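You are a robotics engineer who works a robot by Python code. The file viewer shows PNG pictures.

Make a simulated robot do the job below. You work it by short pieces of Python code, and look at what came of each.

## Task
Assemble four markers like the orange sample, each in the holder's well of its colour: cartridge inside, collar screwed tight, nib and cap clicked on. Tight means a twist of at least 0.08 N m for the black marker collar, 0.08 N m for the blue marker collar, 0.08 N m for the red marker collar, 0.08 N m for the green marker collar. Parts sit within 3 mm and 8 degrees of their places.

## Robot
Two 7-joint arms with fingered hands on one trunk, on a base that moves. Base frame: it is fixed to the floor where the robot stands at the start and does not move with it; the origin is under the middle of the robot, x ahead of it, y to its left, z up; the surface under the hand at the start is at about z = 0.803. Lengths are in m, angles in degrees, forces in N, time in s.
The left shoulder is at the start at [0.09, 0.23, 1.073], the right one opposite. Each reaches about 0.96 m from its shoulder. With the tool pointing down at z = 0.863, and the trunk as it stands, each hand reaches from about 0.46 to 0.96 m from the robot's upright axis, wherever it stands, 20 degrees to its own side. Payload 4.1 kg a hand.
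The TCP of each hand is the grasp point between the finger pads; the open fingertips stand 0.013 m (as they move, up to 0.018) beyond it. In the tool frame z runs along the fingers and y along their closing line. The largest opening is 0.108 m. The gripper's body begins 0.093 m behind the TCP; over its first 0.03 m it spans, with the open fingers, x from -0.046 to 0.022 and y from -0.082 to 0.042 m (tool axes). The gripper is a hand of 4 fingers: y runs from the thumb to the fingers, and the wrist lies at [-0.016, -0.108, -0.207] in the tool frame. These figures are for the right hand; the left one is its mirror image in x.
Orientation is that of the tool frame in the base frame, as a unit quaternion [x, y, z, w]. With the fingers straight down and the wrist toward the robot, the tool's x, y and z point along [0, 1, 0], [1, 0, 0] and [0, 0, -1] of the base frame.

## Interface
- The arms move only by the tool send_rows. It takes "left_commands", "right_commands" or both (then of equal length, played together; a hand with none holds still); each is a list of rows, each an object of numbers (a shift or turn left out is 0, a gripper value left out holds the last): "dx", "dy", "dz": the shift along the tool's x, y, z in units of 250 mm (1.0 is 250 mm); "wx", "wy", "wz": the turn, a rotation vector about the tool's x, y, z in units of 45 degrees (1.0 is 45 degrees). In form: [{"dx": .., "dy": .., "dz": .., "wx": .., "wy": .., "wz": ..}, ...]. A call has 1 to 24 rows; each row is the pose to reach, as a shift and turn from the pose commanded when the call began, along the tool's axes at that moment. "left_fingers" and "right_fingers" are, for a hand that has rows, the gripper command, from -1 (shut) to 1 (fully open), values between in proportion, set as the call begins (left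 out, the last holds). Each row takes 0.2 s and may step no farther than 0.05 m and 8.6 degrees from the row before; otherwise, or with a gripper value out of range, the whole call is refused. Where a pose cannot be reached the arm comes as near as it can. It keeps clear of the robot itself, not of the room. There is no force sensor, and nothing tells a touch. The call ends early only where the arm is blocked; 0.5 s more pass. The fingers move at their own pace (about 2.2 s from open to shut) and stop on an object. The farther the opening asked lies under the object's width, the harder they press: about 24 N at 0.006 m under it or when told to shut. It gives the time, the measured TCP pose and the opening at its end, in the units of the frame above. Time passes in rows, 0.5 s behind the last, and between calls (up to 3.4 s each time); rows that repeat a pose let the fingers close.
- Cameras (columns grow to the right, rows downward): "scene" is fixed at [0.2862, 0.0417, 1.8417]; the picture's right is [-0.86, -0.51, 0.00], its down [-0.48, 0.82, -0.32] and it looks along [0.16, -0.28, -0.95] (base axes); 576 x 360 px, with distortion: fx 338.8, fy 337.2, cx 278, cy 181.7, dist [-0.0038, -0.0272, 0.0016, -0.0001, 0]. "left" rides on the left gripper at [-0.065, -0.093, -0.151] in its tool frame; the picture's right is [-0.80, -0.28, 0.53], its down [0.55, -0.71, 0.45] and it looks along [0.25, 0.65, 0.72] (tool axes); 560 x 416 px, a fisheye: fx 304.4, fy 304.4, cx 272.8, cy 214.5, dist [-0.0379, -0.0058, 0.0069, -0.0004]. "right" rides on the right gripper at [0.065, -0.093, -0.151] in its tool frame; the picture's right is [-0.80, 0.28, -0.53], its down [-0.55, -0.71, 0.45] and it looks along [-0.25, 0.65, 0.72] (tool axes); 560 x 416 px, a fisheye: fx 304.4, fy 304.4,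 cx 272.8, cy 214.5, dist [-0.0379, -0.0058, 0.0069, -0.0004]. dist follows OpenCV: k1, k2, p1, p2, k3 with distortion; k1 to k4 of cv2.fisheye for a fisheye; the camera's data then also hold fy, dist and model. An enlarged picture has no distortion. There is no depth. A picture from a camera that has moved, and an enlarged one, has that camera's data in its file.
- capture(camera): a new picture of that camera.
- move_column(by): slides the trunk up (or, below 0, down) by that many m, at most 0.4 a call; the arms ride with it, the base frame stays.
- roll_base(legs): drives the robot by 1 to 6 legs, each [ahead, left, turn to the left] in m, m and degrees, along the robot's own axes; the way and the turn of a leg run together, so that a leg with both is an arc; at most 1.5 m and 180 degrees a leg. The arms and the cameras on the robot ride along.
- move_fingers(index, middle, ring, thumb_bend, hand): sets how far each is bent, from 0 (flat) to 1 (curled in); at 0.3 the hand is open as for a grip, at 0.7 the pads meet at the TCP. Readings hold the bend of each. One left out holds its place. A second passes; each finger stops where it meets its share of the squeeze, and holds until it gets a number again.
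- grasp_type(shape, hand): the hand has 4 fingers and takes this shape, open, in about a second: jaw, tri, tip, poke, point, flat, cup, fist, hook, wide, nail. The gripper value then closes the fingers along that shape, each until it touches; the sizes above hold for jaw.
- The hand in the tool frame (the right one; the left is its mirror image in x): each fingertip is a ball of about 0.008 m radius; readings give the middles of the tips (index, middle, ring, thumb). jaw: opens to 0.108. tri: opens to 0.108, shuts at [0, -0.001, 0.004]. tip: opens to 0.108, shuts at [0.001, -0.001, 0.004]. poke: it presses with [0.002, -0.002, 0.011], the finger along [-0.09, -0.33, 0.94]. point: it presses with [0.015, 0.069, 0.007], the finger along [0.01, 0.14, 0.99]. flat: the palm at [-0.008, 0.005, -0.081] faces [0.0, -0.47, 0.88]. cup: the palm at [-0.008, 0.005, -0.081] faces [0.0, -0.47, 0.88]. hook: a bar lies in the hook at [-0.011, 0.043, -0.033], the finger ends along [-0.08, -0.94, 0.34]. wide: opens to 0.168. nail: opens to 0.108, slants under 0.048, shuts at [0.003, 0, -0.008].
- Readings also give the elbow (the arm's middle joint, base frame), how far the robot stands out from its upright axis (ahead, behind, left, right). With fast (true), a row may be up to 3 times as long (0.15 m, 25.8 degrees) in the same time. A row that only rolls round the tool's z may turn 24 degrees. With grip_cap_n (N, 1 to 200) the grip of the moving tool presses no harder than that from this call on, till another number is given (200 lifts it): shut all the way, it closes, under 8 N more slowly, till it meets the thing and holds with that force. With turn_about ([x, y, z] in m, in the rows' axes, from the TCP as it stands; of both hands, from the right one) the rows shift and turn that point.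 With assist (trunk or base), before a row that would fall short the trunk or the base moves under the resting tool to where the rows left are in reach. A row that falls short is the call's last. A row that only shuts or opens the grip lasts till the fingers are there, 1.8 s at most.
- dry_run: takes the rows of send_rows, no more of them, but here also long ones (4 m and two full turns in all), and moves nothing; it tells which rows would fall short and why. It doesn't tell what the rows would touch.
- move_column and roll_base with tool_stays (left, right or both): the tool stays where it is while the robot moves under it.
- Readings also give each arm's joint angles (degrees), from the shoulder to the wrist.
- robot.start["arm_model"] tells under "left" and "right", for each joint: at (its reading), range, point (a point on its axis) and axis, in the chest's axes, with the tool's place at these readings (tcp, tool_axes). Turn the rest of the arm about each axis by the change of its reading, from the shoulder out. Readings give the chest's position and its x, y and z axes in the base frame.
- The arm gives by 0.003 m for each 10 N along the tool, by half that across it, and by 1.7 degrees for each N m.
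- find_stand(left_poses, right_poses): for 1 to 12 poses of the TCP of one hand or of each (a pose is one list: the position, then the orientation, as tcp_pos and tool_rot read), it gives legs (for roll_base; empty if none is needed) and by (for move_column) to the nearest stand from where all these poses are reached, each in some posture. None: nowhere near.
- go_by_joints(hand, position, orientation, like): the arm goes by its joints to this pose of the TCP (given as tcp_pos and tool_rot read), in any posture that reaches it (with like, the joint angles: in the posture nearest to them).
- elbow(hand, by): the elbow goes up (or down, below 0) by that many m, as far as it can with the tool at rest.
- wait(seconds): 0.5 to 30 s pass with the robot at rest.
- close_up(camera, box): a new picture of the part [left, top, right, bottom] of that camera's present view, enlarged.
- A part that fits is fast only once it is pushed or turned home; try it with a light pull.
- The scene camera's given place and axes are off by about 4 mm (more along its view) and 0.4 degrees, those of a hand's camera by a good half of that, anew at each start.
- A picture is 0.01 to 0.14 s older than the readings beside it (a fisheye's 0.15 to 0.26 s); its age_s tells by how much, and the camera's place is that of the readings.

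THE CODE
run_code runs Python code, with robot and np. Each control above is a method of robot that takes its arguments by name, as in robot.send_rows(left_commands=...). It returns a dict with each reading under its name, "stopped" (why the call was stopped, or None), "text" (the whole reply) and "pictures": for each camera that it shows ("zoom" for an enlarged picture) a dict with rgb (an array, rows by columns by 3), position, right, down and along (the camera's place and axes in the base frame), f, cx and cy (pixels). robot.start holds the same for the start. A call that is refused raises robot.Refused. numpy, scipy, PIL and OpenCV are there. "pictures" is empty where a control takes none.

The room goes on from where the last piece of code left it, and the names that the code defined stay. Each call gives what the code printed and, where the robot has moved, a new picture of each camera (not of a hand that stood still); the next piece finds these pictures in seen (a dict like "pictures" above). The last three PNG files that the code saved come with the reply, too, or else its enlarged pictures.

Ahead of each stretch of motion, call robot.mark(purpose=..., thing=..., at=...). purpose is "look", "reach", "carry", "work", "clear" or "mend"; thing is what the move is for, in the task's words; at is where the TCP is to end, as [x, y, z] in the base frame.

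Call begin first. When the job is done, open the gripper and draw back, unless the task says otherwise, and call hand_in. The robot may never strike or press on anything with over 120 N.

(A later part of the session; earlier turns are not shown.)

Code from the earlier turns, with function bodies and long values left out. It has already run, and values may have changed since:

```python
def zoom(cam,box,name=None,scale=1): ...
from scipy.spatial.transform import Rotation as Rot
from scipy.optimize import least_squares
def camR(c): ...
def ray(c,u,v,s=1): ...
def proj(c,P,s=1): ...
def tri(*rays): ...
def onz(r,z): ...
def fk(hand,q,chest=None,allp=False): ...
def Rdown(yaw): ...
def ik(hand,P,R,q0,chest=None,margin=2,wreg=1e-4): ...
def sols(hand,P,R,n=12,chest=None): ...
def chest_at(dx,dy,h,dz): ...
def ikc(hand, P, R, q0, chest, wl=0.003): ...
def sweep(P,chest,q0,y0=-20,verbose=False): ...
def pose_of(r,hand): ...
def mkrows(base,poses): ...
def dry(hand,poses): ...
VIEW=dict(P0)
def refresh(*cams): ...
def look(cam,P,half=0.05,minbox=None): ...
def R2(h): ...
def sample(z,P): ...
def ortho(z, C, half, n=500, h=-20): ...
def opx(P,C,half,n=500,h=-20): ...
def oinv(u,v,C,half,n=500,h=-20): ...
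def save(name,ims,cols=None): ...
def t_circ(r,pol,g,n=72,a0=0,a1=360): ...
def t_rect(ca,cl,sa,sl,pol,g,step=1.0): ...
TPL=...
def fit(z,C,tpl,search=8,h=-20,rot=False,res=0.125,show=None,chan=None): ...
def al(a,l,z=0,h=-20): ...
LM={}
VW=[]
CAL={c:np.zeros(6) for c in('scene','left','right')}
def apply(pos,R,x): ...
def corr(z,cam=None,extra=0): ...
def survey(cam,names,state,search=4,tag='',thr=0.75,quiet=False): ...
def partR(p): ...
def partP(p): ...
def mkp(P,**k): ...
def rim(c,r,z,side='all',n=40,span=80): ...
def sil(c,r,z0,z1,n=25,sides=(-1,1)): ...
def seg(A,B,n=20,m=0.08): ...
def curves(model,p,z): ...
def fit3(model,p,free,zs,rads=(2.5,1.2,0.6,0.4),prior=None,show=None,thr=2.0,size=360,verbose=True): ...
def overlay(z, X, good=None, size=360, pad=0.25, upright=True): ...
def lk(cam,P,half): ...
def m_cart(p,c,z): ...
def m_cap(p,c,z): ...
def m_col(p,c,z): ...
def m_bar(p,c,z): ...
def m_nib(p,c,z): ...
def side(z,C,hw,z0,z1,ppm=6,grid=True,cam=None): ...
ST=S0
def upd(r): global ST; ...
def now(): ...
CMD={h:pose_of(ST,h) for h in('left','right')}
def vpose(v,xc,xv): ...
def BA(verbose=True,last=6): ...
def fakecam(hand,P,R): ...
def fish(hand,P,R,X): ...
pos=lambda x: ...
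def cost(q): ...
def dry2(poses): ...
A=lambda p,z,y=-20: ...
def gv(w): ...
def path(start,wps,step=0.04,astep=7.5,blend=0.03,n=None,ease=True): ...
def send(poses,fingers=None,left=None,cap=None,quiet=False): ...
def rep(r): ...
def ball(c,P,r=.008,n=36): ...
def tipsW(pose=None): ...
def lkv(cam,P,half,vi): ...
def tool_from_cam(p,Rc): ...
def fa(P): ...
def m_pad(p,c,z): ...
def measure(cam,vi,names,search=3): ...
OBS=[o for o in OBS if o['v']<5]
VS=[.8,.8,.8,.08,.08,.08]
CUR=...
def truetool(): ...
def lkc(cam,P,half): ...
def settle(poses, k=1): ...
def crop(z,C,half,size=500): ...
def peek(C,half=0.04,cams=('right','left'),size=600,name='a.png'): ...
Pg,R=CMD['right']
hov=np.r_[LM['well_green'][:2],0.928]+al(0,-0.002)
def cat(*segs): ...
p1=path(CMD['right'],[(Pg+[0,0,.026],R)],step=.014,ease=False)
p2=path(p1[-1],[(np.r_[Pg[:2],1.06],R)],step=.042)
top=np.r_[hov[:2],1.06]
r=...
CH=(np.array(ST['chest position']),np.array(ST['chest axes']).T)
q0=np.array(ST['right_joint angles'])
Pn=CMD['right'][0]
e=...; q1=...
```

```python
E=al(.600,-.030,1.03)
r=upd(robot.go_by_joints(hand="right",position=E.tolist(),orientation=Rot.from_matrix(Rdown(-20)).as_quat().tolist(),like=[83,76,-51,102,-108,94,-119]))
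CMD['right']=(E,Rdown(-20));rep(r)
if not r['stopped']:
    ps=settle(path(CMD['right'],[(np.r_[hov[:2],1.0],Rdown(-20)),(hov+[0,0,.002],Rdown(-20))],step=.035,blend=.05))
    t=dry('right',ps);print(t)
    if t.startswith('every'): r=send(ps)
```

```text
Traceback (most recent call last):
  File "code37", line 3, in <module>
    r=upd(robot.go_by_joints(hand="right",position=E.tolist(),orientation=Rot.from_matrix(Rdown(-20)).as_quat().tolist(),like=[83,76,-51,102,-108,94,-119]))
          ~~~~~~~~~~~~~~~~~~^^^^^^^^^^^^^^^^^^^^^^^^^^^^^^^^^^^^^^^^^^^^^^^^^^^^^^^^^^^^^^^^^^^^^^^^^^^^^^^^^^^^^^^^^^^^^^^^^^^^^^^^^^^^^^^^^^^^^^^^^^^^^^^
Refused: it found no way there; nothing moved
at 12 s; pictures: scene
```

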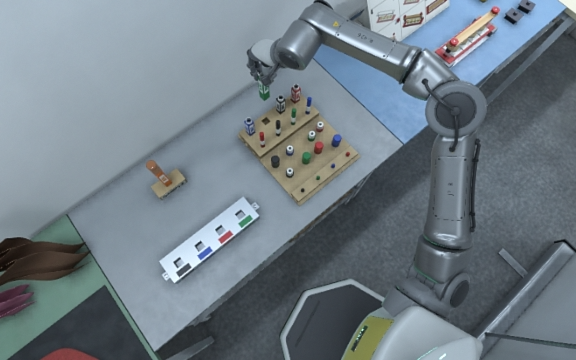

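```python
def jeval(q0,q1):
    F=[fk('right',q0+(q1-q0)*t,CH) for t in np.linspace(0,1,21)];X=np.array([f[0] for f in F]);S,E=X[0],X[-1]
    d=E-S;t=np.clip((X-S)@d/max(d@d,1e-9),0,1)
    return np.linalg.norm(X-S-t[:,None]*d,axis=1).max(),np.linalg.norm(X-S-np.linspace(0,1,21)[:,None]*d,axis=1).max(),min(S[2],E[2])-X[:,2].min(),max(np.degrees(np.arccos(min(1,-f[1][2,2]))) for f in F)
print(np.round(jeval(q0,np.array([83,76,-51,102,-108,94,-119.])),3))
for (a,l) in((680,-190),(620,-150),(570,-100),(560,-180),(520,-100),(520,-200)):
    q=q0.copy()
    for t in np.linspace(0,1,8): q,e,an=ik('right',Pn+(al(a/1e3,l/1e3,1.06)-Pn)*t,Rdown(-20),q,CH)
    best=[]
    for (a2,l2) in((518,74),(520,0),(a,l)):
        for like in([40,60,-10,110,-125,100,-125],[60,55,-30,110,-125,100,-115],[80,58,-55,110,-115,98,-100],[110,65,-85,110,-100,85,-97]):
            q1,e1,an=ikc('right',al(a2/1e3,l2/1e3,1.06),Rdown(-20),like,CH)
            if e1<.001: best.append((jeval(q,q1),(a2,l2),np.round(q1)))
    print((a,l),np.round(q),round(e,4))
    for b in sorted(best,key=lambda b:b[0][1])[:4]: print('     ',np.round(b[0],3),b[1],b[2])
```

```text
[ 0.181  0.224  0.045 15.344]
(680, -190) [ -36.  137.   30.   77.  -63.   52. -153.] 0.0
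      [ 0.128  0.17   0.049 19.058] (520, 0) [  91.   75.  -53.  111. -102.  101. -107.]
      [ 0.127  0.171  0.048 22.226] (520, 0) [ 113.   79.  -83.  111.  -95.   87. -105.]
      [ 0.133  0.173  0.053 18.165] (520, 0) [  83.   71.  -41.  111. -106.  109. -109.]
      [ 0.136  0.175  0.056 17.842] (520, 0) [  80.   68.  -36.  111. -108.  112. -110.]
(620, -150) [ -26.  136.   27.   90.  -71.   54. -140.] 0.0
      [0.139 0.139 0.015 5.132] (620, -150) [  62.   82.  -22.   96. -109.   99. -138.]
      [0.14  0.14  0.015 7.269] (620, -150) [  77.   90.  -47.   97. -101.   87. -135.]
      [0.141 0.141 0.016 4.331] (620, -150) [  58.   78.  -14.   97. -114.  104. -140.]
      [ 0.108  0.151  0.041 20.669] (520, 0) [ 113.   79.  -83.  111.  -95.   87. -105.]
(570, -100) [ -20.  139.   27.  100.  -73.   56. -128.] 0.0
      [0.139 0.139 0.014 6.895] (570, -100) [  68.   81.  -27.  106. -107.  103. -127.]
      [0.14  0.14  0.014 8.991] (570, -100) [  81.   88.  -47.  106. -101.   93. -124.]
      [0.141 0.141 0.015 6.137] (570, -100) [  64.   77.  -20.  106. -110.  107. -128.]
      [ 0.15   0.15   0.022 13.512] (570, -100) [ 109.   92.  -84.  106.  -95.   81. -122.]
(560, -180) [ -12.  124.   25.  102.  -80.   65. -135.] 0.0
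      [0.056 0.056 0.004 2.321] (560, -180) [  51.   91.  -13.  106. -102.   97. -135.]
      [0.056 0.056 0.006 3.58 ] (560, -180) [  77.  101.  -49.  107.  -94.   84. -133.]
      [0.06  0.06  0.005 2.017] (560, -180) [  48.   86.   -5.  106. -106.  103. -136.]
      [0.065 0.065 0.012 5.465] (560, -180) [ 108.  103.  -85.  108.  -92.   78. -132.]
(520, -100) [ -13.  135.   26.  109.  -76.   61. -122.] 0.0
      [0.1   0.1   0.009 6.359] (520, -100) [  68.   84.  -26.  114. -102.  104. -120.]
      [0.1   0.1   0.009 8.06 ] (520, -100) [  82.   91.  -46.  114.  -97.   95. -118.]
      [0.101 0.101 0.01  5.814] (520, -100) [  64.   81.  -20.  114. -105.  109. -121.]
      [ 0.109  0.109  0.015 11.896] (520, -100) [ 111.   95.  -83.  115.  -93.   84. -117.]
(520, -200) [  -6.  112.   30.  108.  -88.   78. -133.] 0.0
      [0.01  0.01  0.001 0.176] (520, -200) [  80.  109.  -54.  113.  -90.   81. -133.]
      [0.015 0.015 0.001 0.515] (520, -200) [ 110.  109.  -85.  114.  -91.   80. -133.]
      [0.023 0.023 0.002 0.722] (520, -200) [  36.   91.    7.  111. -101.  102. -135.]
      [0.023 0.023 0.002 0.734] (520, -200) [  36.   90.    7.  111. -101.  103. -135.]
at 12 s; pictures: none, as the robot has not moved
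```

```python
S=al(.60,-.14,1.06)
ps=path(CMD['right'],[(S,Rdown(-20))],step=.04);t=dry('right',ps);print(t.split('\n')[0])
if t.startswith('every'):
    r=send(ps)
    q=np.array(ST['right_joint angles']);CH=(np.array(ST['chest position']),np.array(ST['chest axes']).T)
    opts=[]
    for (a2,l2,z2) in((518,74,1.03),(518,74,1.06),(530,20,1.05),(540,-30,1.06),(560,-80,1.06)):
        for like in([80,58,-55,110,-115,98,-100],[110,65,-85,110,-100,85,-97]):
            E=al(a2/1e3,l2/1e3,z2);q1,e1,an=ikc('right',E,Rdown(-20),like,CH);j=jeval(q,q1);print(a2,l2,z2,np.round(q1),np.round(j,3))
            if e1<.001 and j[1]<.19 and j[2]<.047: opts.append((E,q1))
    for E,q1 in opts:
        try:
            r=upd(robot.go_by_joints(hand="right",position=E.tolist(),orientation=Rot.from_matrix(Rdown(-20)).as_quat().tolist(),like=q1.tolist()))
            CMD['right']=(E,Rdown(-20));rep(r);break
        except robot.Refused as e: print('refused',fa(E),e)
```

```text
every row is in reach
t 13.6 cmd al [ 600. -140.] 1060.0 err [-2.1  1.8  0.8] [ 0.01 -0.41  0.05] w 0.0174 q [-22, 134, 28, 96, -74, 57, -135] chest z 1.0441
   tips [[9.9, 16.0, 3.7], [-9.1, 17.6, 4.5], [-27.0, -3.5, -71.1], [0.3, -16.9, 3.1]] bend [0.63, 0.63, 1.0, 0.64]
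518 74 1.03 [  94.   64.  -58.  108. -106.  102.  -99.] [ 0.103  0.173  0.04  20.766]
518 74 1.03 [112.  67. -85. 108. -97.  87. -96.] [ 0.097  0.162  0.036 25.422]
518 74 1.06 [  97.   64.  -58.  106. -104.  103. -101.] [ 0.101  0.173  0.05  21.516]
518 74 1.06 [115.  68. -84. 106. -95.  88. -99.] [ 0.096  0.163  0.047 25.857]
530 20 1.05 [  91.   72.  -55.  109. -104.  101. -106.] [ 0.102  0.156  0.037 16.962]
530 20 1.05 [ 112.   76.  -84.  109.  -96.   86. -104.] [ 0.1    0.15   0.037 21.312]
540 -30 1.06 [  88.   79.  -51.  109. -102.   99. -113.] [ 0.104  0.141  0.031 13.393]
540 -30 1.06 [ 112.   83.  -84.  110.  -95.   85. -111.] [ 0.104  0.141  0.034 17.534]
560 -80 1.06 [  82.   85.  -48.  107. -101.   95. -121.] [0.11  0.131 0.021 9.923]
560 -80 1.06 [ 110.   90.  -84.  108.  -95.   82. -119.] [ 0.115  0.136  0.027 13.971]
refused [ 518.   74. 1030.] it found no way there; nothing moved
refused [ 518.   74. 1030.] it found no way there; nothing moved
refused [ 530.   20. 1050.] it found no way there; nothing moved
refused [ 530.   20. 1050.] it found no way there; nothing moved
refused [ 540.  -30. 1060.] it found no way there; nothing moved
refused [ 540.  -30. 1060.] it found no way there; nothing moved
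refused [ 560.  -80. 1060.] it found no way there; nothing moved
refused [ 560.  -80. 1060.] it found no way there; nothing moved
at 14 s; pictures: scene, right
```

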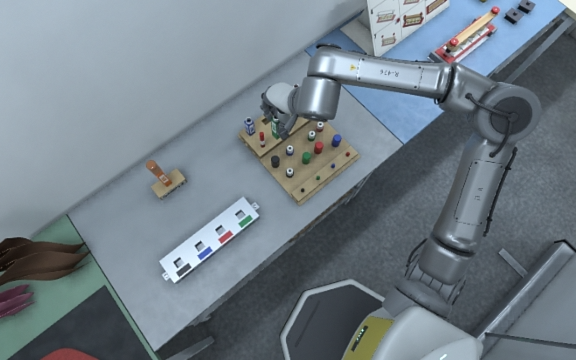

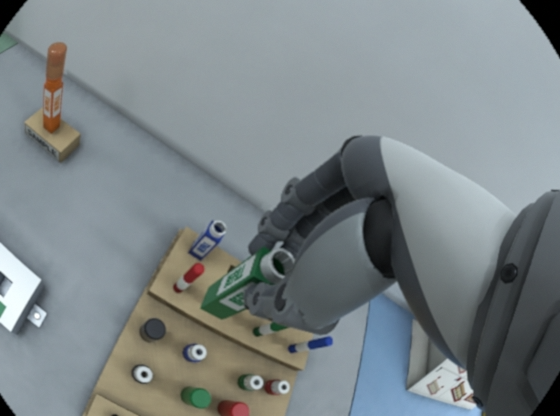

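```python
Rd=Rdown(-20)
def short(t): return t.split('\n')[0][:230]
print(short(dry('right',[(hov,Rd)])))
for (a,l,z) in((520,-140,1.06),(520,-140,1.0),(540,-180,1.0),(520,-200,1.06),(500,-160,1.0),(480,-140,1.0),(480,-180,1.03),(500,-220,1.03),(460,-100,1.0),(460,-200,1.0)):
    V=al(a/1e3,l/1e3,z)
    print(a,l,z,short(dry('right',[(V,Rd),(np.r_[hov[:2],1.0],Rd),(hov,Rd),(np.r_[LM['well_black'][:2],.95],Rd)])))
for y in(-40,-60,0):
    print(y,short(dry('right',[(al(.55,-.05,1.02),Rdown(y)),(np.r_[hov[:2],1.0],Rd),(hov,Rd),(np.r_[LM['well_black'][:2],.95],Rd)])))
```

```text
right hand would fall short: row 1 (row 1: joint 1, 2 at its end (1 is at the shoulder); short by 0.046 m and 0.0 degrees; another posture of the arm reaches the last pose; with assist the robot looks for a place from which the ro
520 -140 1.06 right hand would fall short: row 2, 3, 4 (row 2: joint 1, 2 at its end (1 is at the shoulder); short by 0.027 m and 0.0 degrees; another posture of the arm reaches the last pose; with assist the robot looks for a place from which 
520 -140 1.0 right hand would fall short: row 2, 3, 4 (row 2: joint 1, 2 at its end (1 is at the shoulder); short by 0.027 m and 0.0 degrees; another posture of the arm reaches the last pose; with assist the robot looks for a place from which 
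540 -180 1.0 right hand would fall short: row 2, 3, 4 (row 2: joint 1, 2 at its end (1 is at the shoulder); short by 0.026 m and 0.0 degrees; another posture of the arm reaches the last pose; with assist the robot looks for a place from which 
520 -200 1.06 right hand would fall short: row 2, 3, 4 (row 2: joint 1, 2 at its end (1 is at the shoulder); short by 0.026 m and 0.0 degrees; another posture of the arm reaches the last pose; with assist the robot looks for a place from which 
500 -160 1.0 right hand would fall short: row 2, 3, 4 (row 2: joint 1, 2 at its end (1 is at the shoulder); short by 0.026 m and 0.0 degrees; another posture of the arm reaches the last pose; with assist the robot looks for a place from which 
480 -140 1.0 right hand would fall short: row 2, 3, 4 (row 2: joint 1, 2 at its end (1 is at the shoulder); short by 0.025 m and 0.0 degrees; another posture of the arm reaches the last pose; with assist the robot looks for a place from which 
480 -180 1.03 right hand would fall short: row 2, 3, 4 (row 2: joint 1, 2 at its end (1 is at the shoulder); short by 0.024 m and 0.0 degrees; another posture of the arm reaches the last pose; with assist the robot looks for a place from which 
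500 -220 1.03 right hand would fall short: row 2, 3, 4 (row 2: joint 1, 2 at its end (1 is at the shoulder); short by 0.025 m and 0.0 degrees; another posture of the arm reaches the last pose; with assist the robot looks for a place from which 
460 -100 1.0 right hand would fall short: row 2, 3, 4 (row 2: joint 1, 2 at its end (1 is at the shoulder); short by 0.025 m and 0.0 degrees; another posture of the arm reaches the last pose; with assist the robot looks for a place from which 
460 -200 1.0 right hand would fall short: row 2, 3, 4 (row 2: joint 2 at its end (1 is at the shoulder); short by 0.027 m and 0.0 degrees; another posture of the arm reaches the last pose; with assist the robot looks for a place from which the
-40 right hand would fall short: row 2, 3, 4 (row 2: joint 1, 2 at its end (1 is at the shoulder); short by 0.044 m and 7.0 degrees; another posture of the arm reaches the last pose; with assist the robot looks for a place from which 
-60 right hand would fall short: row 2, 3, 4 (row 2: joint 1, 2 at its end (1 is at the shoulder); short by 0.077 m and 24.0 degrees; another posture of the arm reaches the last pose; with assist the robot looks for a place from which
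0 right hand would fall short: row 2, 3, 4 (row 2: joint 2 at its end (1 is at the shoulder); short by 0.024 m and 4.0 degrees; another posture of the arm reaches the last pose; with assist the robot looks for a place from which the
at 14 s; pictures: scene
```

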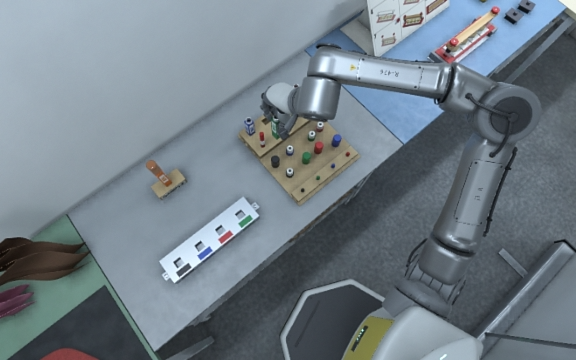

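```python
q=np.array(ST['right_joint angles']);done=False
for (a2,l2,z2) in((520,-60,1.06),(520,-120,1.06),(560,-140,1.06),(530,-180,1.06)):
    for like in([20,70,30,110,-110,100,-135],[45,70,-5,110,-115,100,-130],[70,75,-35,110,-108,98,-125]):
        E=al(a2/1e3,l2/1e3,z2);q1,e1,an=ikc('right',E,Rd,like,CH);j=jeval(q,q1);print(a2,l2,z2,np.round(q1),round(e1,4),np.round(j,3))
        if e1<.001 and j[1]<.19 and j[2]<.047:
            try:
                r=upd(robot.go_by_joints(hand="right",position=[float(x) for x in E],orientation=[float(x) for x in Rot.from_matrix(Rd).as_quat()],like=[float(x) for x in q1]))
                CMD['right']=(E,Rd);rep(r);done=True;break
            except robot.Refused as e: print('   refused',e)
    if done: break
```

```text
520 -60 1.06 [  70.   75.  -25.  113. -107.  112. -117.] 0.0001 [0.105 0.128 0.026 9.395]
   refused it found no way there; nothing moved
520 -60 1.06 [  72.   76.  -28.  113. -106.  110. -116.] 0.0001 [0.103 0.126 0.025 9.675]
   refused it found no way there; nothing moved
520 -60 1.06 [  79.   82.  -40.  113. -102.  103. -114.] 0.0 [ 0.101  0.124  0.023 10.639]
   refused it found no way there; nothing moved
520 -120 1.06 [  58.   80.  -12.  114. -106.  111. -125.] 0.0001 [0.103 0.103 0.013 5.317]
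   refused it found no way there; nothing moved
520 -120 1.06 [  61.   84.  -17.  114. -103.  106. -123.] 0.0001 [0.101 0.101 0.011 5.613]
   refused it found no way there; nothing moved
520 -120 1.06 [  70.   91.  -33.  114.  -98.   97. -121.] 0.0 [0.099 0.1   0.009 6.383]
   refused it found no way there; nothing moved
560 -140 1.06 [  55.   79.   -9.  107. -110.  109. -133.] 0.0001 [0.11  0.112 0.011 3.8  ]
   refused it found no way there; nothing moved
560 -140 1.06 [  57.   83.  -15.  107. -107.  104. -131.] 0.0 [0.107 0.109 0.01  4.307]
   refused it found no way there; nothing moved
560 -140 1.06 [  67.   91.  -32.  107. -100.   94. -128.] 0.0 [0.106 0.107 0.008 5.484]
   refused it found no way there; nothing moved
530 -180 1.06 [  44.   86.    1.  111. -104.  106. -134.] 0.0001 [0.06  0.08  0.002 1.931]
t 16.6 cmd al [ 530. -180.] 1060.0 err [ 0.6  0.7 -0.1] [-0.25 -0.04  0.21] w 0.0174 q [46, 91, -4, 111, -100, 101, -132] chest z 1.0443
   tips [[9.9, 16.0, 3.7], [-9.1, 17.6, 4.5], [-27.0, -3.5, -71.1], [0.3, -16.9, 3.1]] bend [0.63, 0.63, 1.0, 0.64]
at 17 s; pictures: scene, right
```

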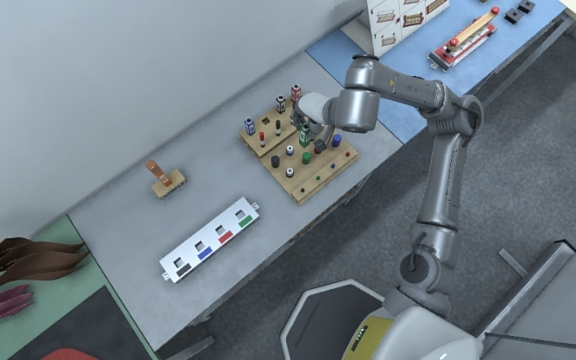

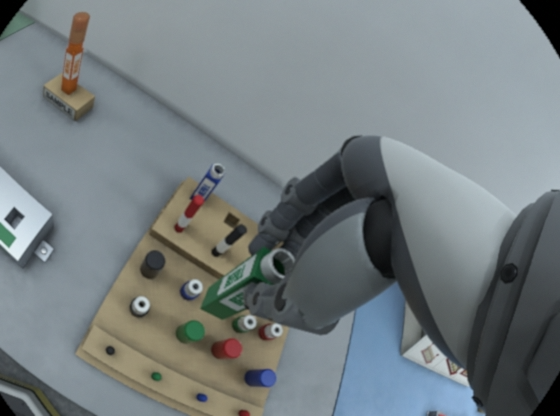

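```python
hov=np.r_[LM['well_green'][:2],0.930]+al(0,-0.0015)
ps=settle(path(CMD['right'],[(np.r_[hov[:2],1.0],Rd),(hov,Rd)],step=.04,blend=.05))
t=dry('right',ps+[(np.r_[LM['well_black'][:2],.95],Rd)]);print(short(t))
if t.startswith('every'): r=send(ps)
```

```text
every row is in reach
t 19.0 cmd al [517.8  74.2] 930.0 err [1.7 1.5 0.8] [-0.23  0.12  0.05] w 0.0174 q [82, 61, -58, 115, -116, 100, -94] chest z 1.046
   tips [[9.9, 16.0, 3.7], [-9.1, 17.6, 4.5], [-27.0, -3.5, -71.1], [0.1, -16.2, 2.8]] bend [0.64, 0.63, 1.0, 0.64]
at 19 s; pictures: scene, right
```

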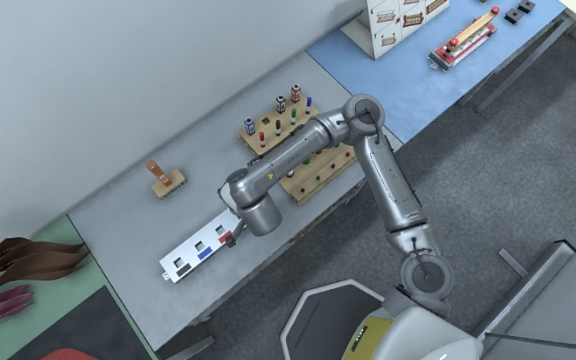

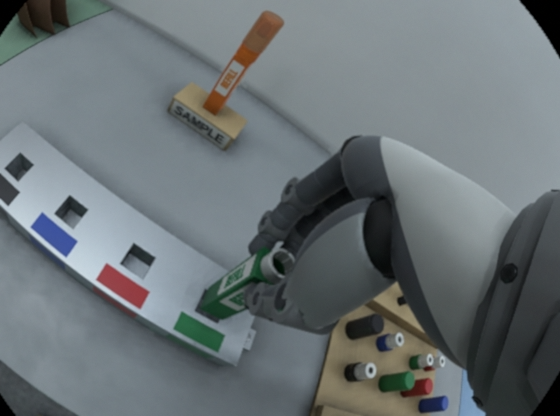

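```python
def pnp(cam,names,search=3.5,thr=0.7,show=None,verbose=True,keep=False,tag=''):
    refresh(cam);c=VIEW[cam]
    v=dict(cam=cam,pos=np.array(c['position']),R=camR(c),tcp=pose_of(ST,cam),tag=tag);obs=[]
    x=np.zeros(6);CUR[cam]=vpose(v,CAL[cam],x)
    def solve():
        def f(x):
            p,R=vpose(v,CAL[cam],x);e=np.concatenate([np.cross((LM[n]-p)@R,d)*1000/.08 for n,d in obs])
            return np.r_[np.sign(e)*np.sqrt(8*(np.sqrt(1+e*e/4)-1)),x/np.array(VS)]
        s=least_squares(f,np.zeros(6));p,R=vpose(v,CAL[cam],s.x)
        return s.x,[np.linalg.norm(np.cross((LM[n]-p)@R,d))*1000 for n,d in obs]
    e=[]
    for n in names:
        P=LM[n];kind=n.split('_')[0];X=(P-c['position'])@camR(c)
        if X[2]<0.5*np.linalg.norm(X): continue
        uv=proj(c,P)[0]
        if not(5<uv[0]<555 and 5<uv[1]<411): continue
        z=lkc(cam,P,0.036 if kind=='label' else 0.025)
        r=fit(z,P,TPL[kind],(search*2 if cam=='left' else search) if len(obs)<2 else 2,rot=kind in('well','label'),show=show)
        if r['inl']>thr and np.abs(r['dr']).max()<0.7:
            d=(r['P']-z['position'])@camR(z);obs.append((n,d/np.linalg.norm(d)));x,e=solve();CUR[cam]=vpose(v,CAL[cam],x)
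    if verbose: print('pnp',cam,[n for n,d in obs],np.round(x,2),'res',np.round(e,2))
    if keep and obs:
        VW.append(v);OBS.extend(dict(v=len(VW)-1,name=n,d=d) for n,d in obs)
    return len(obs)
COLS=('green','red','blue','black')
LAB=['label_'+c for c in COLS];WEL=['well_'+c for c in COLS]
pnp('right',LAB+WEL[1:]+['collar_black','collar_blue','collar_green','collar_red'],keep=True,tag='green well');pnp('left',LAB[::-1])
Pt,Rt=truetool();print('true tool',fa(Pt),'cmd',fa(CMD['right'][0]),np.degrees(Rot.from_matrix(Rt@Rd.T).as_rotvec()))
C=Pt+[0,0,-.05]
zs=[lkc(c,C,0.06) for c in('right','left')]
save('a.png',[crop(z,C,0.055,700) for z in zs])
```

```text
pnp right ['label_green', 'label_red', 'label_blue', 'well_red', 'well_blue', 'well_black', 'collar_black', 'collar_blue', 'collar_green', 'collar_red'] [ 0.4  -0.25  0.04  0.03 -0.04 -0.  ] res [0.03 0.03 0.03 0.08 0.02 0.03 0.02 0.05 0.01 0.04]
pnp left ['label_black', 'label_blue', 'label_red', 'label_green'] [ 1.35 -0.76  0.6   0.02 -0.07 -0.01] res [0.04 0.01 0.01 0.02]
true tool [519.05  77.03 931.07] cmd [517.81  74.22 930.  ] [-0.1352  0.1711  0.0894]
at 19 s; pictures: a.png
```

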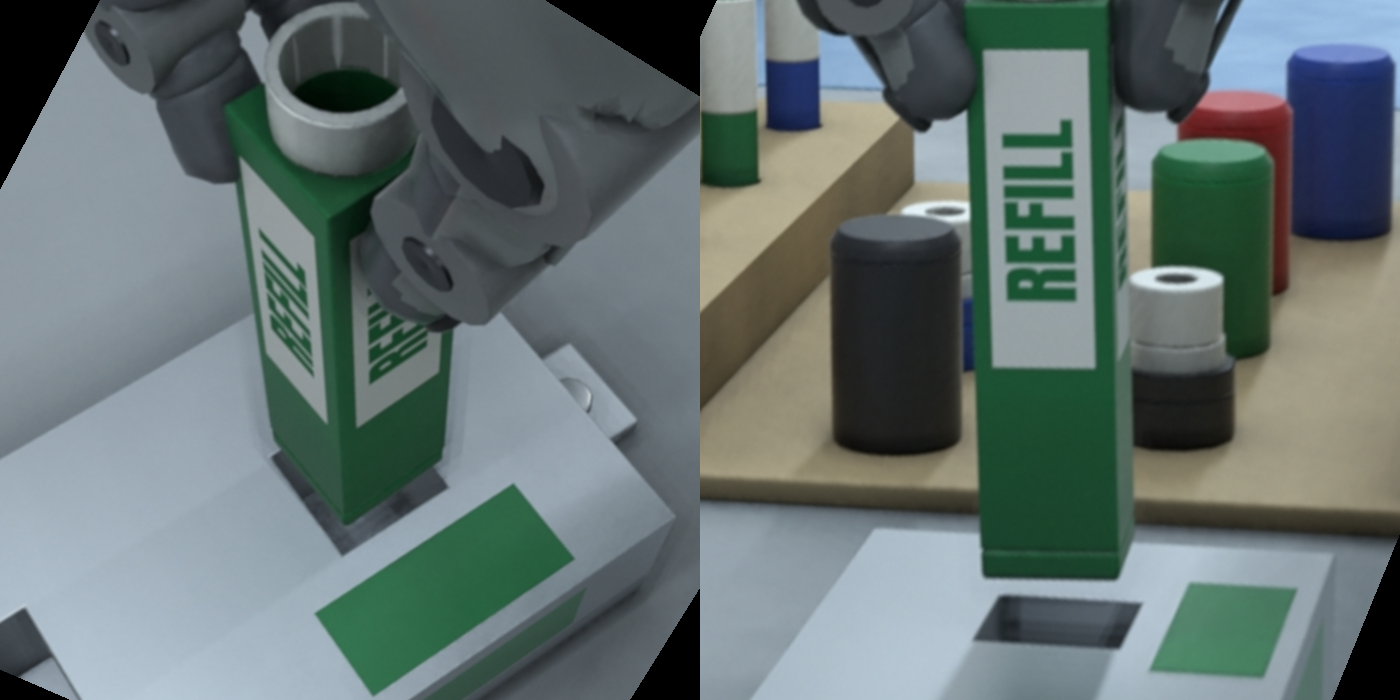

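```python
def m_bar2(p,c,z):
    # origin: centre of the foot; x ahead, y left
    w=p['w']/2;k=p['lw']/2;o=[]
    cs=[(w,w),(-w,w),(-w,-w),(w,-w)];vis=[c[1]>w+8,c[0]<-w-8,c[1]<-w-8,c[0]>w+8];low=z.get('low',4)
    for i in range(4):
        A,B=np.array(cs[i]),np.array(cs[(i+1)%4]);M=(A+B)/2;u=(B-A)/(2*w)
        if vis[i]:
            if low<10: o.append(seg([*A,0.3],[*B,0.3],10,.15))
            cosv=abs(c[:2]@M)/np.linalg.norm(c[:2])/w
            if cosv>.4:
                M2=M*(1+.1/w);a,b=M2-u*k,M2+u*k
                o+=[seg([*a,p['l0']],[*a,p['l1']],20),seg([*b,p['l0']],[*b,p['l1']],20),seg([*a,p['l0']],[*b,p['l0']],10),seg([*a,p['l1']],[*b,p['l1']],10)]
        if vis[i]!=vis[i-1]: o.append(seg([*A,low],[*A,70],30,.02))
    return o
BS=dict(w=21.7,lw=16.5,l0=34.,l1=84.5)
ims=[]
b=fit3(m_bar2,mkp(Pt+[0,0,-.082]+al(-.0015,-.0005),ta=1.2,**BS),['a','l','z','ta','tl','yaw','lw','l0','l1','w'],zs,rads=(2,1.2,.7,.4,.4),show=ims,size=700)
save('a.png',ims);print('well',fa(LM['well_green']))
```

```text
a=517.72(0.06) l=76.32(0.08) z=846.30(0.09) ta=1.37(0.06) tl=0.55(0.08) yaw=-17.56(0.18) lw=16.14(0.07) l0=34.79(0.12) l1=85.06(0.12) w=21.69(0.04) inl [0.65, 0.95]
well [517.81  75.72 835.64]
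at 19 s; pictures: a.png
```

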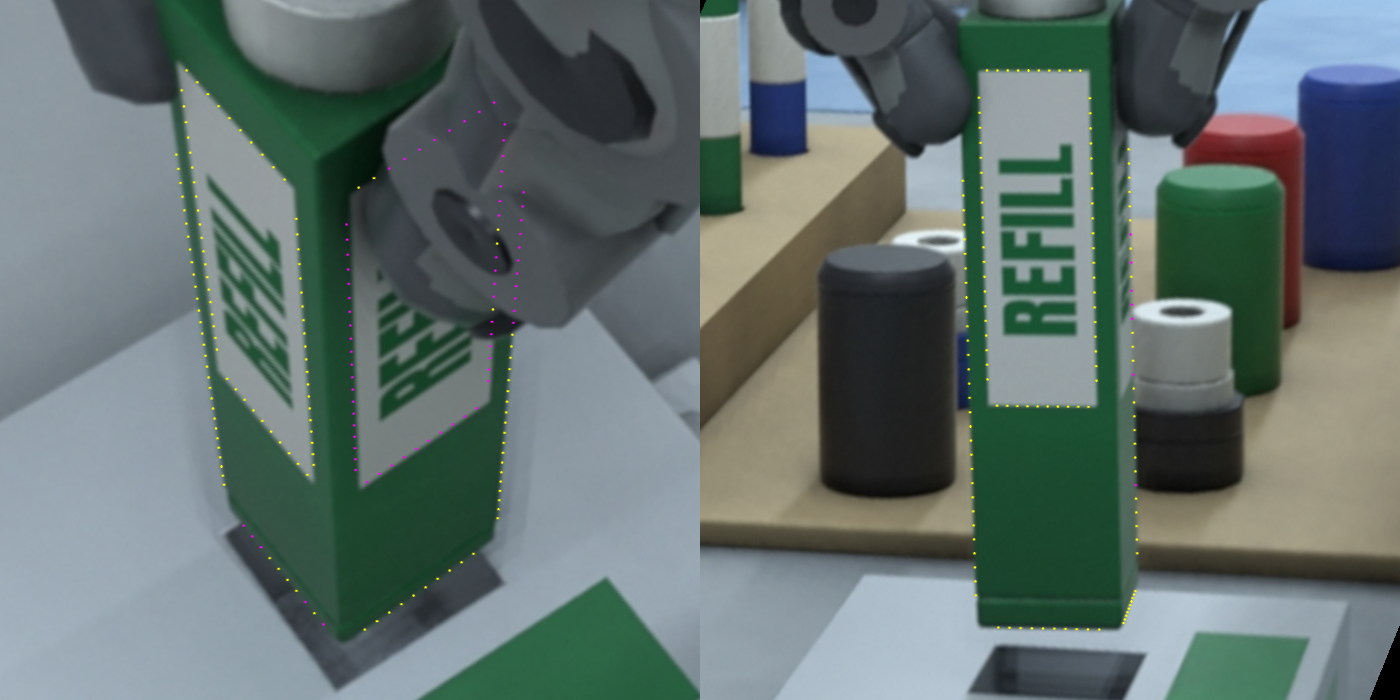

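```python
for y in(-20,-16,-14):
    ims=[];p=dict(b);p['yaw']=y
    b2=fit3(m_bar2,p,['a','l','z','ta','tl','yaw','lw','l0','l1','w'],zs,rads=(1.2,1,.8,.7,.5,.4),show=ims,size=700)
save('a.png',ims)
z=lkc('right',partP(b2)+[0,0,.0917],0.025);save('b.png',ortho(z,partP(b2)+partR(b2)[:,2]*.0917,0.02,600))
```

```text
a=517.72(0.06) l=76.34(0.08) z=846.33(0.09) ta=1.37(0.06) tl=0.54(0.08) yaw=-17.56(0.18) lw=16.15(0.06) l0=34.77(0.12) l1=85.01(0.12) w=21.69(0.04) inl [0.64, 0.96]
a=517.72(0.06) l=76.35(0.08) z=846.33(0.09) ta=1.37(0.06) tl=0.53(0.08) yaw=-17.60(0.18) lw=16.16(0.06) l0=34.74(0.12) l1=84.98(0.12) w=21.69(0.04) inl [0.65, 0.96]
a=517.72(0.06) l=76.33(0.08) z=846.33(0.09) ta=1.37(0.06) tl=0.54(0.08) yaw=-17.58(0.18) lw=16.16(0.06) l0=34.78(0.12) l1=85.00(0.12) w=21.69(0.04) inl [0.61, 0.96]
at 19 s; pictures: a.png, b.png
```

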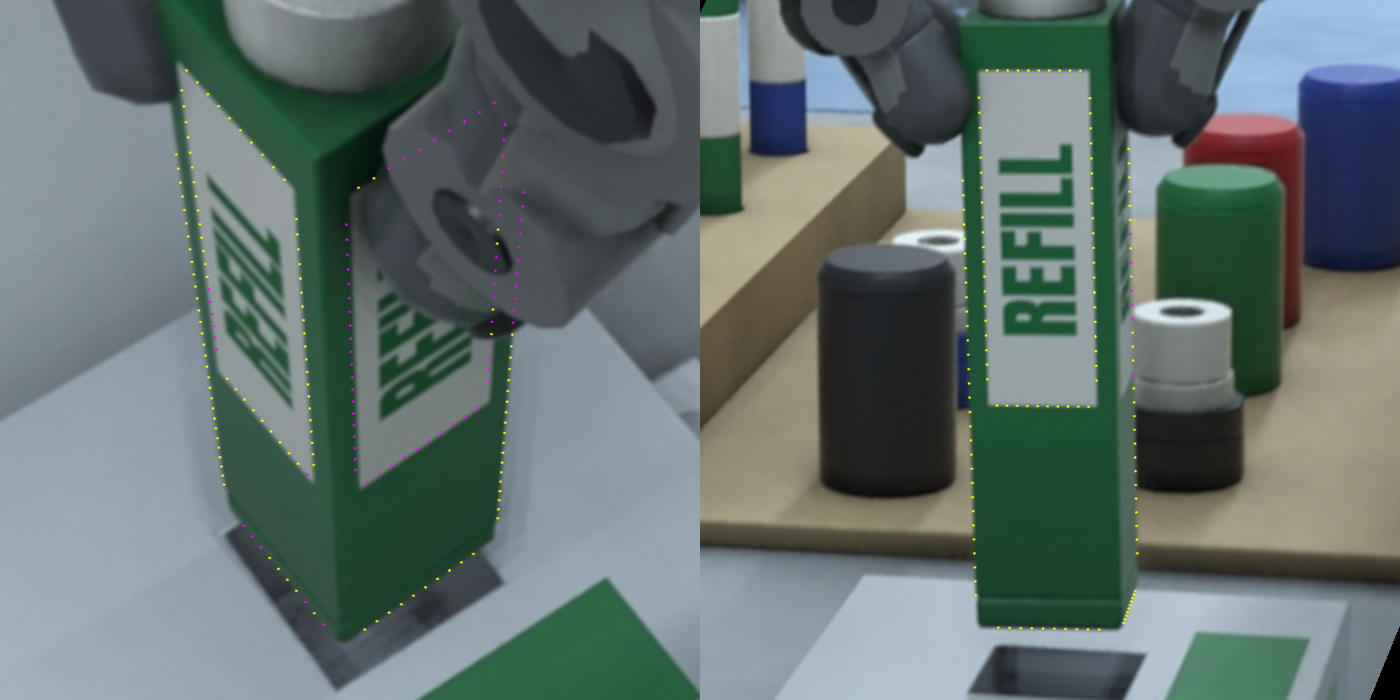

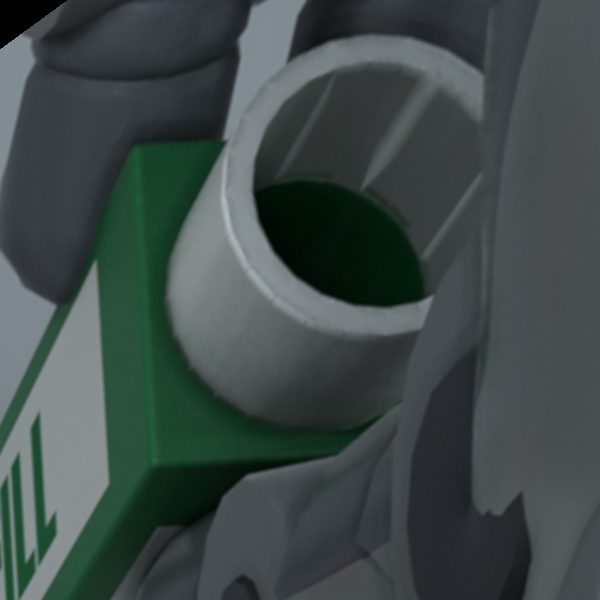

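```python
def Rz(y): return Rot.from_euler('z',y,degrees=True).as_matrix()
def aligned(p,target,yaw=None):
    # commanded tool pose that puts the part's origin at target, upright (and turned to yaw)
    Pt,Rt=truetool();Rp=partR(p);dR=Rz(p['yaw'] if yaw is None else yaw)@Rp.T
    Pn=np.array(target)+dR@(Pt-partP(p))
    return CMD['right'][0]+Pn-Pt,dR@CMD['right'][1]
BS=dict(w=21.7,lw=16.15,l0=34.75,l1=85.0)
W=LM['well_green'];FLOOR=0.8078
Pa,Ra=aligned(b2,np.r_[W[:2],W[2]+.005],-20.05)
def down(P,R,dzs): return [(P-np.array([0,0,d/1000]),R) for d in dzs]
D=(W[2]+.005-FLOOR)*1000;print(fa(Pa),D)
robot.mark(purpose="carry",thing="green marker barrel",at=(Pa-[0,0,D/1000]).tolist())
r=send(path(CMD['right'],[(Pa,Ra)],n=2)+down(Pa,Ra,[3,7,13,21,28,D-1,D]))
pnp('right',LAB+WEL[1:]);pnp('left',LAB[::-1])
zs=[lkc(c,W+[0,0,.025],0.06) for c in('right','left')]
def m_barin(p,c,z): return m_bar2(p,c,dict(z,low=40))
ims=[];b3=fit3(m_barin,mkp(np.r_[W[:2],FLOOR],**BS),['a','l','z','ta','tl','yaw'],zs,rads=(2,1.2,.7,.4),show=ims,size=600)
print(fa(truetool()[0]-CMD['right'][0]))
save('a.png',[crop(z,W+[0,0,.025],.055,600) for z in zs])
```

```text
[515.86  72.85 924.32] 32.83811837811468
t 21.0 cmd al [515.9  72.8] 891.5 err [-0.1  1.2  1.3] [-0.32  0.14  0.14] w 0.0174 q [80, 60, -60, 118, -120, 100, -88] chest z 1.0461
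   tips [[9.9, 16.0, 3.7], [-9.1, 17.6, 4.5], [-27.0, -3.5, -71.1], [0.1, -16.2, 2.8]] bend [0.63, 0.63, 1.0, 0.64]
pnp right ['label_green', 'label_red', 'label_blue', 'well_red', 'well_blue', 'well_black'] [ 0.43  0.48  1.3  -0.03  0.02  0.1 ] res [0.04 0.07 0.02 0.06 0.05 0.05]
pnp left ['label_black', 'label_blue', 'label_red', 'label_green'] [ 1.53 -0.47  0.33  0.01 -0.06 -0.01] res [0.04 0.01 0.01 0.02]
a=517.40(0.11) l=75.39(0.11) z=808.78(0.06) ta=-0.48(0.11) tl=-0.39(0.10) yaw=-20.36(0.15) inl [0.56, 0.91]
[0.05 2.05 2.31]
at 21 s; pictures: scene, right, a.png
```

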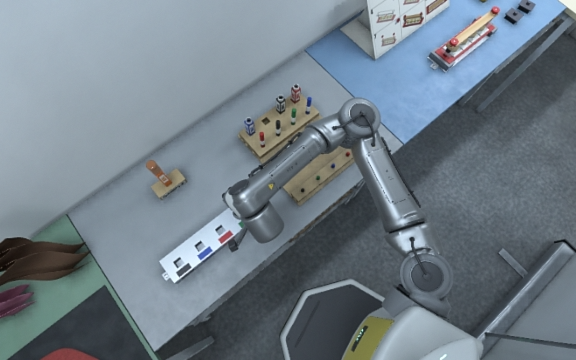

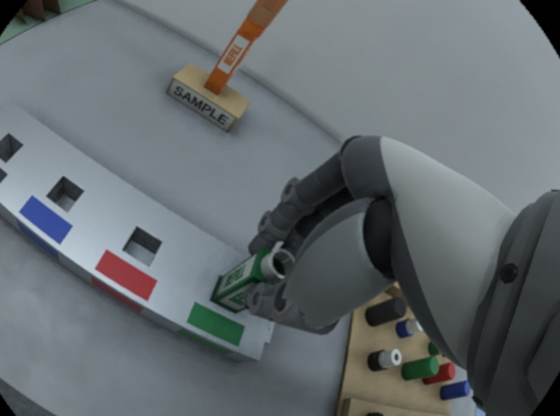

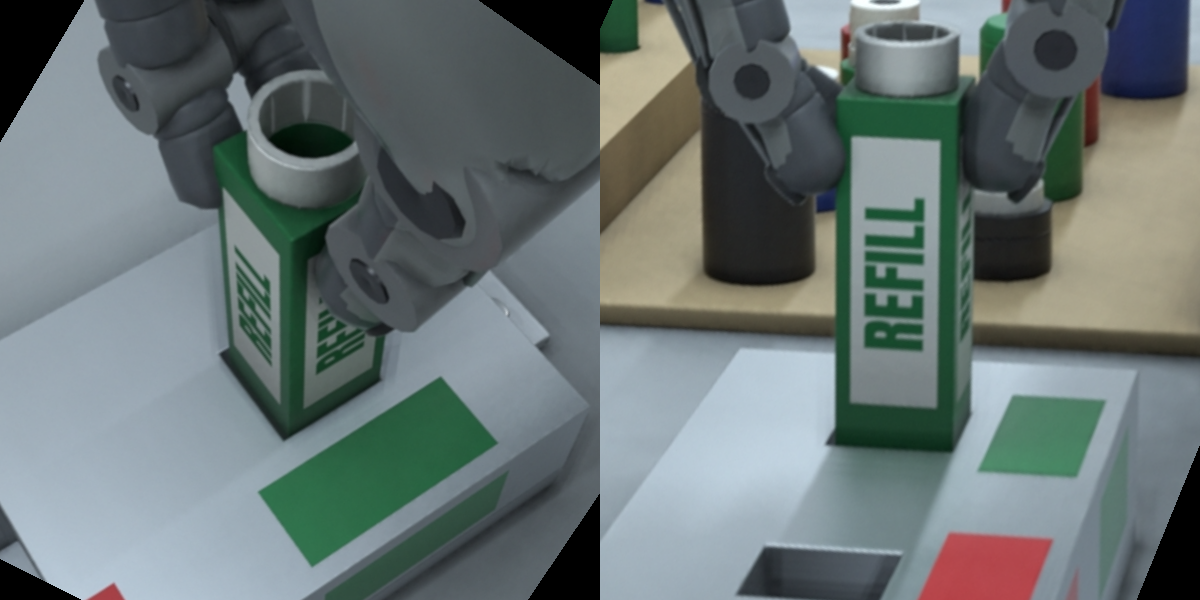

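```python
TEST=[(al(.60,-.10,1.03),Rd),(np.r_[LM['well_black'][:2],1.0],Rd),(np.r_[LM['well_black'][:2],.93],Rd)]
def safe(ps,test=TEST):
    # dry run, with a way to the far well added to see that the posture stays usable
    k=ps if len(ps)+len(test)<=24 else ps[1::2]+[ps[-1]]
    t=dry('right',k+test)
    if not t.startswith('every'): print(short(t))
    return t.startswith('every')
def leave(goal,zc,Rg=None,up=0.035,step=.042):
    P,R=CMD['right'];Rg=Rd if Rg is None else Rg
    return [(P,R)]+settle(path((P,R),[(np.r_[P[:2],zc],R),(np.r_[goal[:2],zc],Rg),(goal,Rg)],step=step,blend=[.02,.03]))
goal=np.r_[LM['neck_red'][:2],.94]+al(0,-.002)
ps=leave(goal,.96);print(len(ps),safe(ps,[(goal-[0,0,.052],Rd),(goal+[0,0,.085],Rd)]+TEST))
```

```text
16 True
at 21 s; pictures: scene
```

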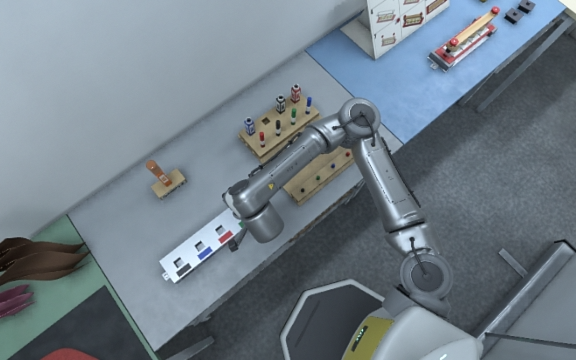

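```python
def release(thing,w):
    robot.mark(purpose="clear",thing=thing,at=CMD['right'][0].tolist())
    return send([CMD['right']],gv(w),quiet=True)
release("green marker barrel",.042)
robot.mark(purpose="reach",thing="red marker barrel",at=(goal-[0,0,.052]).tolist())
r=send(ps[1:])
GONE={'neck_green'}
def traymarks(): return [k for k in LM if k[:4] in('neck','coll') and k not in GONE]
pnp('right',traymarks(),keep=True,tag='over red')
Pt,Rt=truetool();print('true',fa(Pt),'D',fa(Pt-CMD['right'][0]),np.degrees(Rot.from_matrix(Rt@Rd.T).as_rotvec()))
pnp('left',LAB[::-1]);refresh('scene')
zs=[lkc(c,W+[0,0,.035],0.06) for c in('scene','left')]
ims=[];b3=fit3(m_barin,mkp(np.r_[W[:2],FLOOR],**BS),['a','l','z','ta','tl','yaw'],zs,rads=(2,1.2,.7,.4),show=ims,size=500);save('a.png',ims)
```

```text
t 25.9 cmd al [ 722.9 -321. ] 940.0 err [ 1.  -0.7  0. ] [ 0.09  0.07 -0.2 ] w 0.0422 q [58, 95, -53, 74, -91, 59, -162] chest z 1.0464
   tips [[8.9, 29.0, 4.6], [-9.0, 28.9, 4.2], [-27.1, -8.2, -59.8], [-2.5, -29.5, 2.7]] bend [0.54, 0.54, 0.95, 0.54]
pnp right ['neck_blue', 'neck_black', 'neck_red'] [-0.2  -0.83  1.65  0.01 -0.    0.06] res [0.03 0.02 0.02]
true [ 723.45 -320.19  940.34] D [0.51 0.78 0.34] [ 0.1265 -0.0694 -0.1616]
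pnp left ['label_black', 'label_blue', 'label_red', 'label_green'] [ 1.   -0.15  0.04  0.02 -0.03 -0.01] res [0.03 0.02 0.   0.02]
a=517.48(0.12) l=75.14(0.15) z=807.67(0.08) ta=0.02(0.11) tl=-0.04(0.15) yaw=-19.69(0.17) inl [1.0, 0.82]
at 26 s; pictures: scene, right, a.png
```

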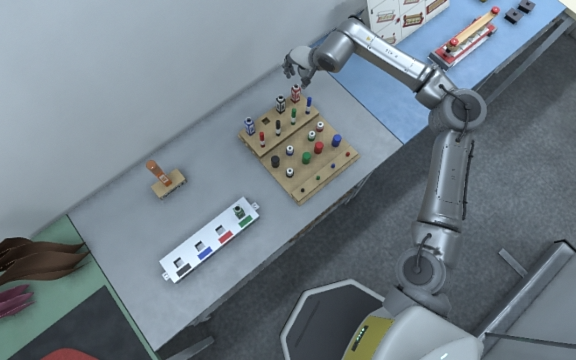

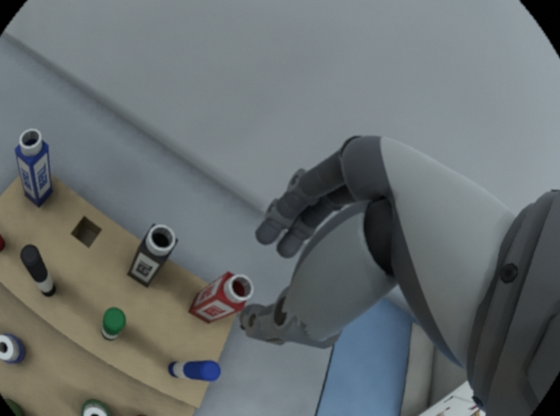

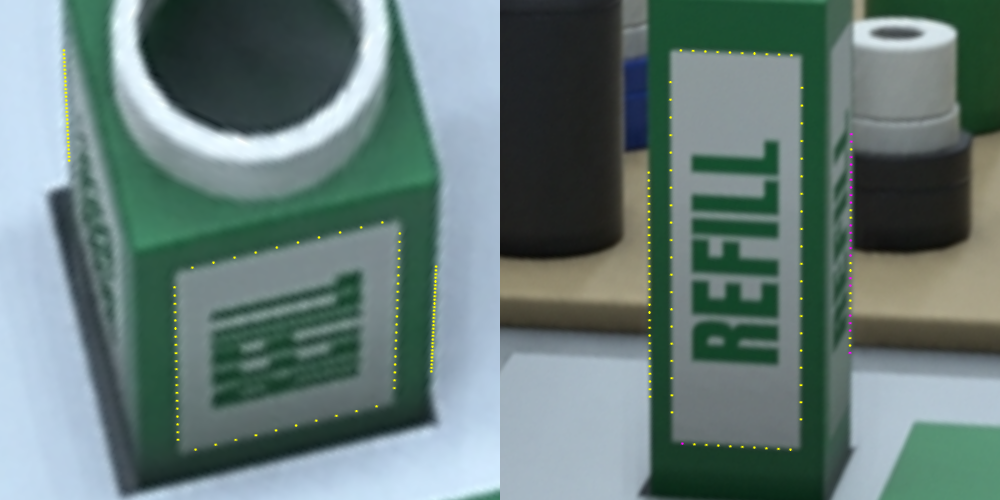

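```python
FLOOR=0.8077
def grasp(goal,w,cap,thing,Rg=None,step=.018):
    # goal: true TCP place wanted; uses the last camera fix
    Pt,Rt=truetool();P,R=CMD['right'];Rg=Rt if Rg is None else Rg
    tgt=P+goal-Pt;Rn=Rg@Rt.T@R
    robot.mark(purpose="reach",thing=thing,at=tgt.tolist())
    ps=path((P,R),[(np.r_[tgt[:2],P[2]-min(.012,(P[2]-tgt[2])/3)],Rn),(tgt,Rn)],step=step,blend=.008)
    send(ps,gv(w),quiet=True)
    return send([CMD['right']],-1,cap=cap)
def carry(goal,zc,thing,Rg=None,slow=.026,test=TEST[1:],blend=(.02,.07),run=True):
    P,R=CMD['right'];Rg=R if Rg is None else Rg
    robot.mark(purpose="carry",thing=thing,at=goal.tolist())
    p1=path((P,R),[(P+[0,0,slow],R)],step=.013,ease=False)
    ps=settle(p1+path(p1[-1],[(np.r_[P[:2],zc],R),(np.r_[goal[:2],zc],Rg),(goal,Rg)],step=.044,blend=list(blend)))
    if len(ps)>24: raise Exception('too long %d'%len(ps))
    if not safe(ps,test): raise Exception('not in reach')
    return send(ps)
def wellfix():
    pnp('right',LAB+[w for w in WEL if w not in GONE]+[k for k in traymarks() if k[0]=='c'],verbose=False);pnp('left',LAB[::-1],verbose=False)
    Pt,Rt=truetool();print('true',fa(Pt),'D',fa(Pt-CMD['right'][0]));return Pt,Rt
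def see_barrel(col):
    Pt,Rt=wellfix();C=Pt+[0,0,-.05];zs=[lkc(c,C,0.06) for c in('right','left')];ims=[]
    b=fit3(m_bar2,mkp(Pt+Rt@[-.0007,-.0013,.085],ta=.7,**BS),['a','l','z','ta','tl','yaw'],zs,rads=(3,2,1.2,.7,.4,.4),show=ims,size=600)
    print('in tool',Rt.T@(partP(b)-Pt)*1000,'well',fa(LM['well_'+col]));save('a.png',ims);return b
GONE.add('well_green')
grasp(np.r_[LM['neck_red'][:2],0.890]+al(-.0003,-.0003),.034,12,"red marker barrel",Rd)
GONE.add('neck_red')
carry(np.r_[LM['well_red'][:2],.928]+al(-.0005,-.002),1.025,"red marker barrel",Rd)
b=see_barrel('red')
```

```text
t 28.5 cmd al [ 722.1 -320. ] 889.7 err [-0.5 -0.6  0. ] [0.15 0.09 0.05] w 0.0194 q [53, 94, -54, 76, -92, 53, -160] chest z 1.0463
   tips [[9.3, 15.1, 4.6], [-9.0, 14.6, 3.7], [-26.9, -7.2, -61.0], [-0.1, -20.1, 2.6]] bend [0.65, 0.65, 0.96, 0.61]
t 33.6 cmd al [517.3 148.7] 928.0 err [-1.6 -0.5  1.6] [-0.07  0.09 -0.11] w 0.0181 q [90, 51, -66, 107, -115, 99, -89] chest z 1.0438
   tips [[9.7, 14.3, 4.3], [-9.0, 14.6, 3.7], [-27.7, -3.7, -71.1], [-1.1, -19.1, 2.4]] bend [0.65, 0.65, 1.0, 0.62]
true [517.45 151.45 928.07] D [0.18 2.76 0.07]
a=516.61(0.06) l=152.70(0.07) z=845.32(0.05) ta=-0.74(0.07) tl=-0.31(0.08) yaw=-19.79(0.17) inl [0.64, 0.97]
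in tool [ 1.3143 -0.6417 82.7431] well [517.77 150.69 835.64]
at 34 s; pictures: scene, right, a.png
```

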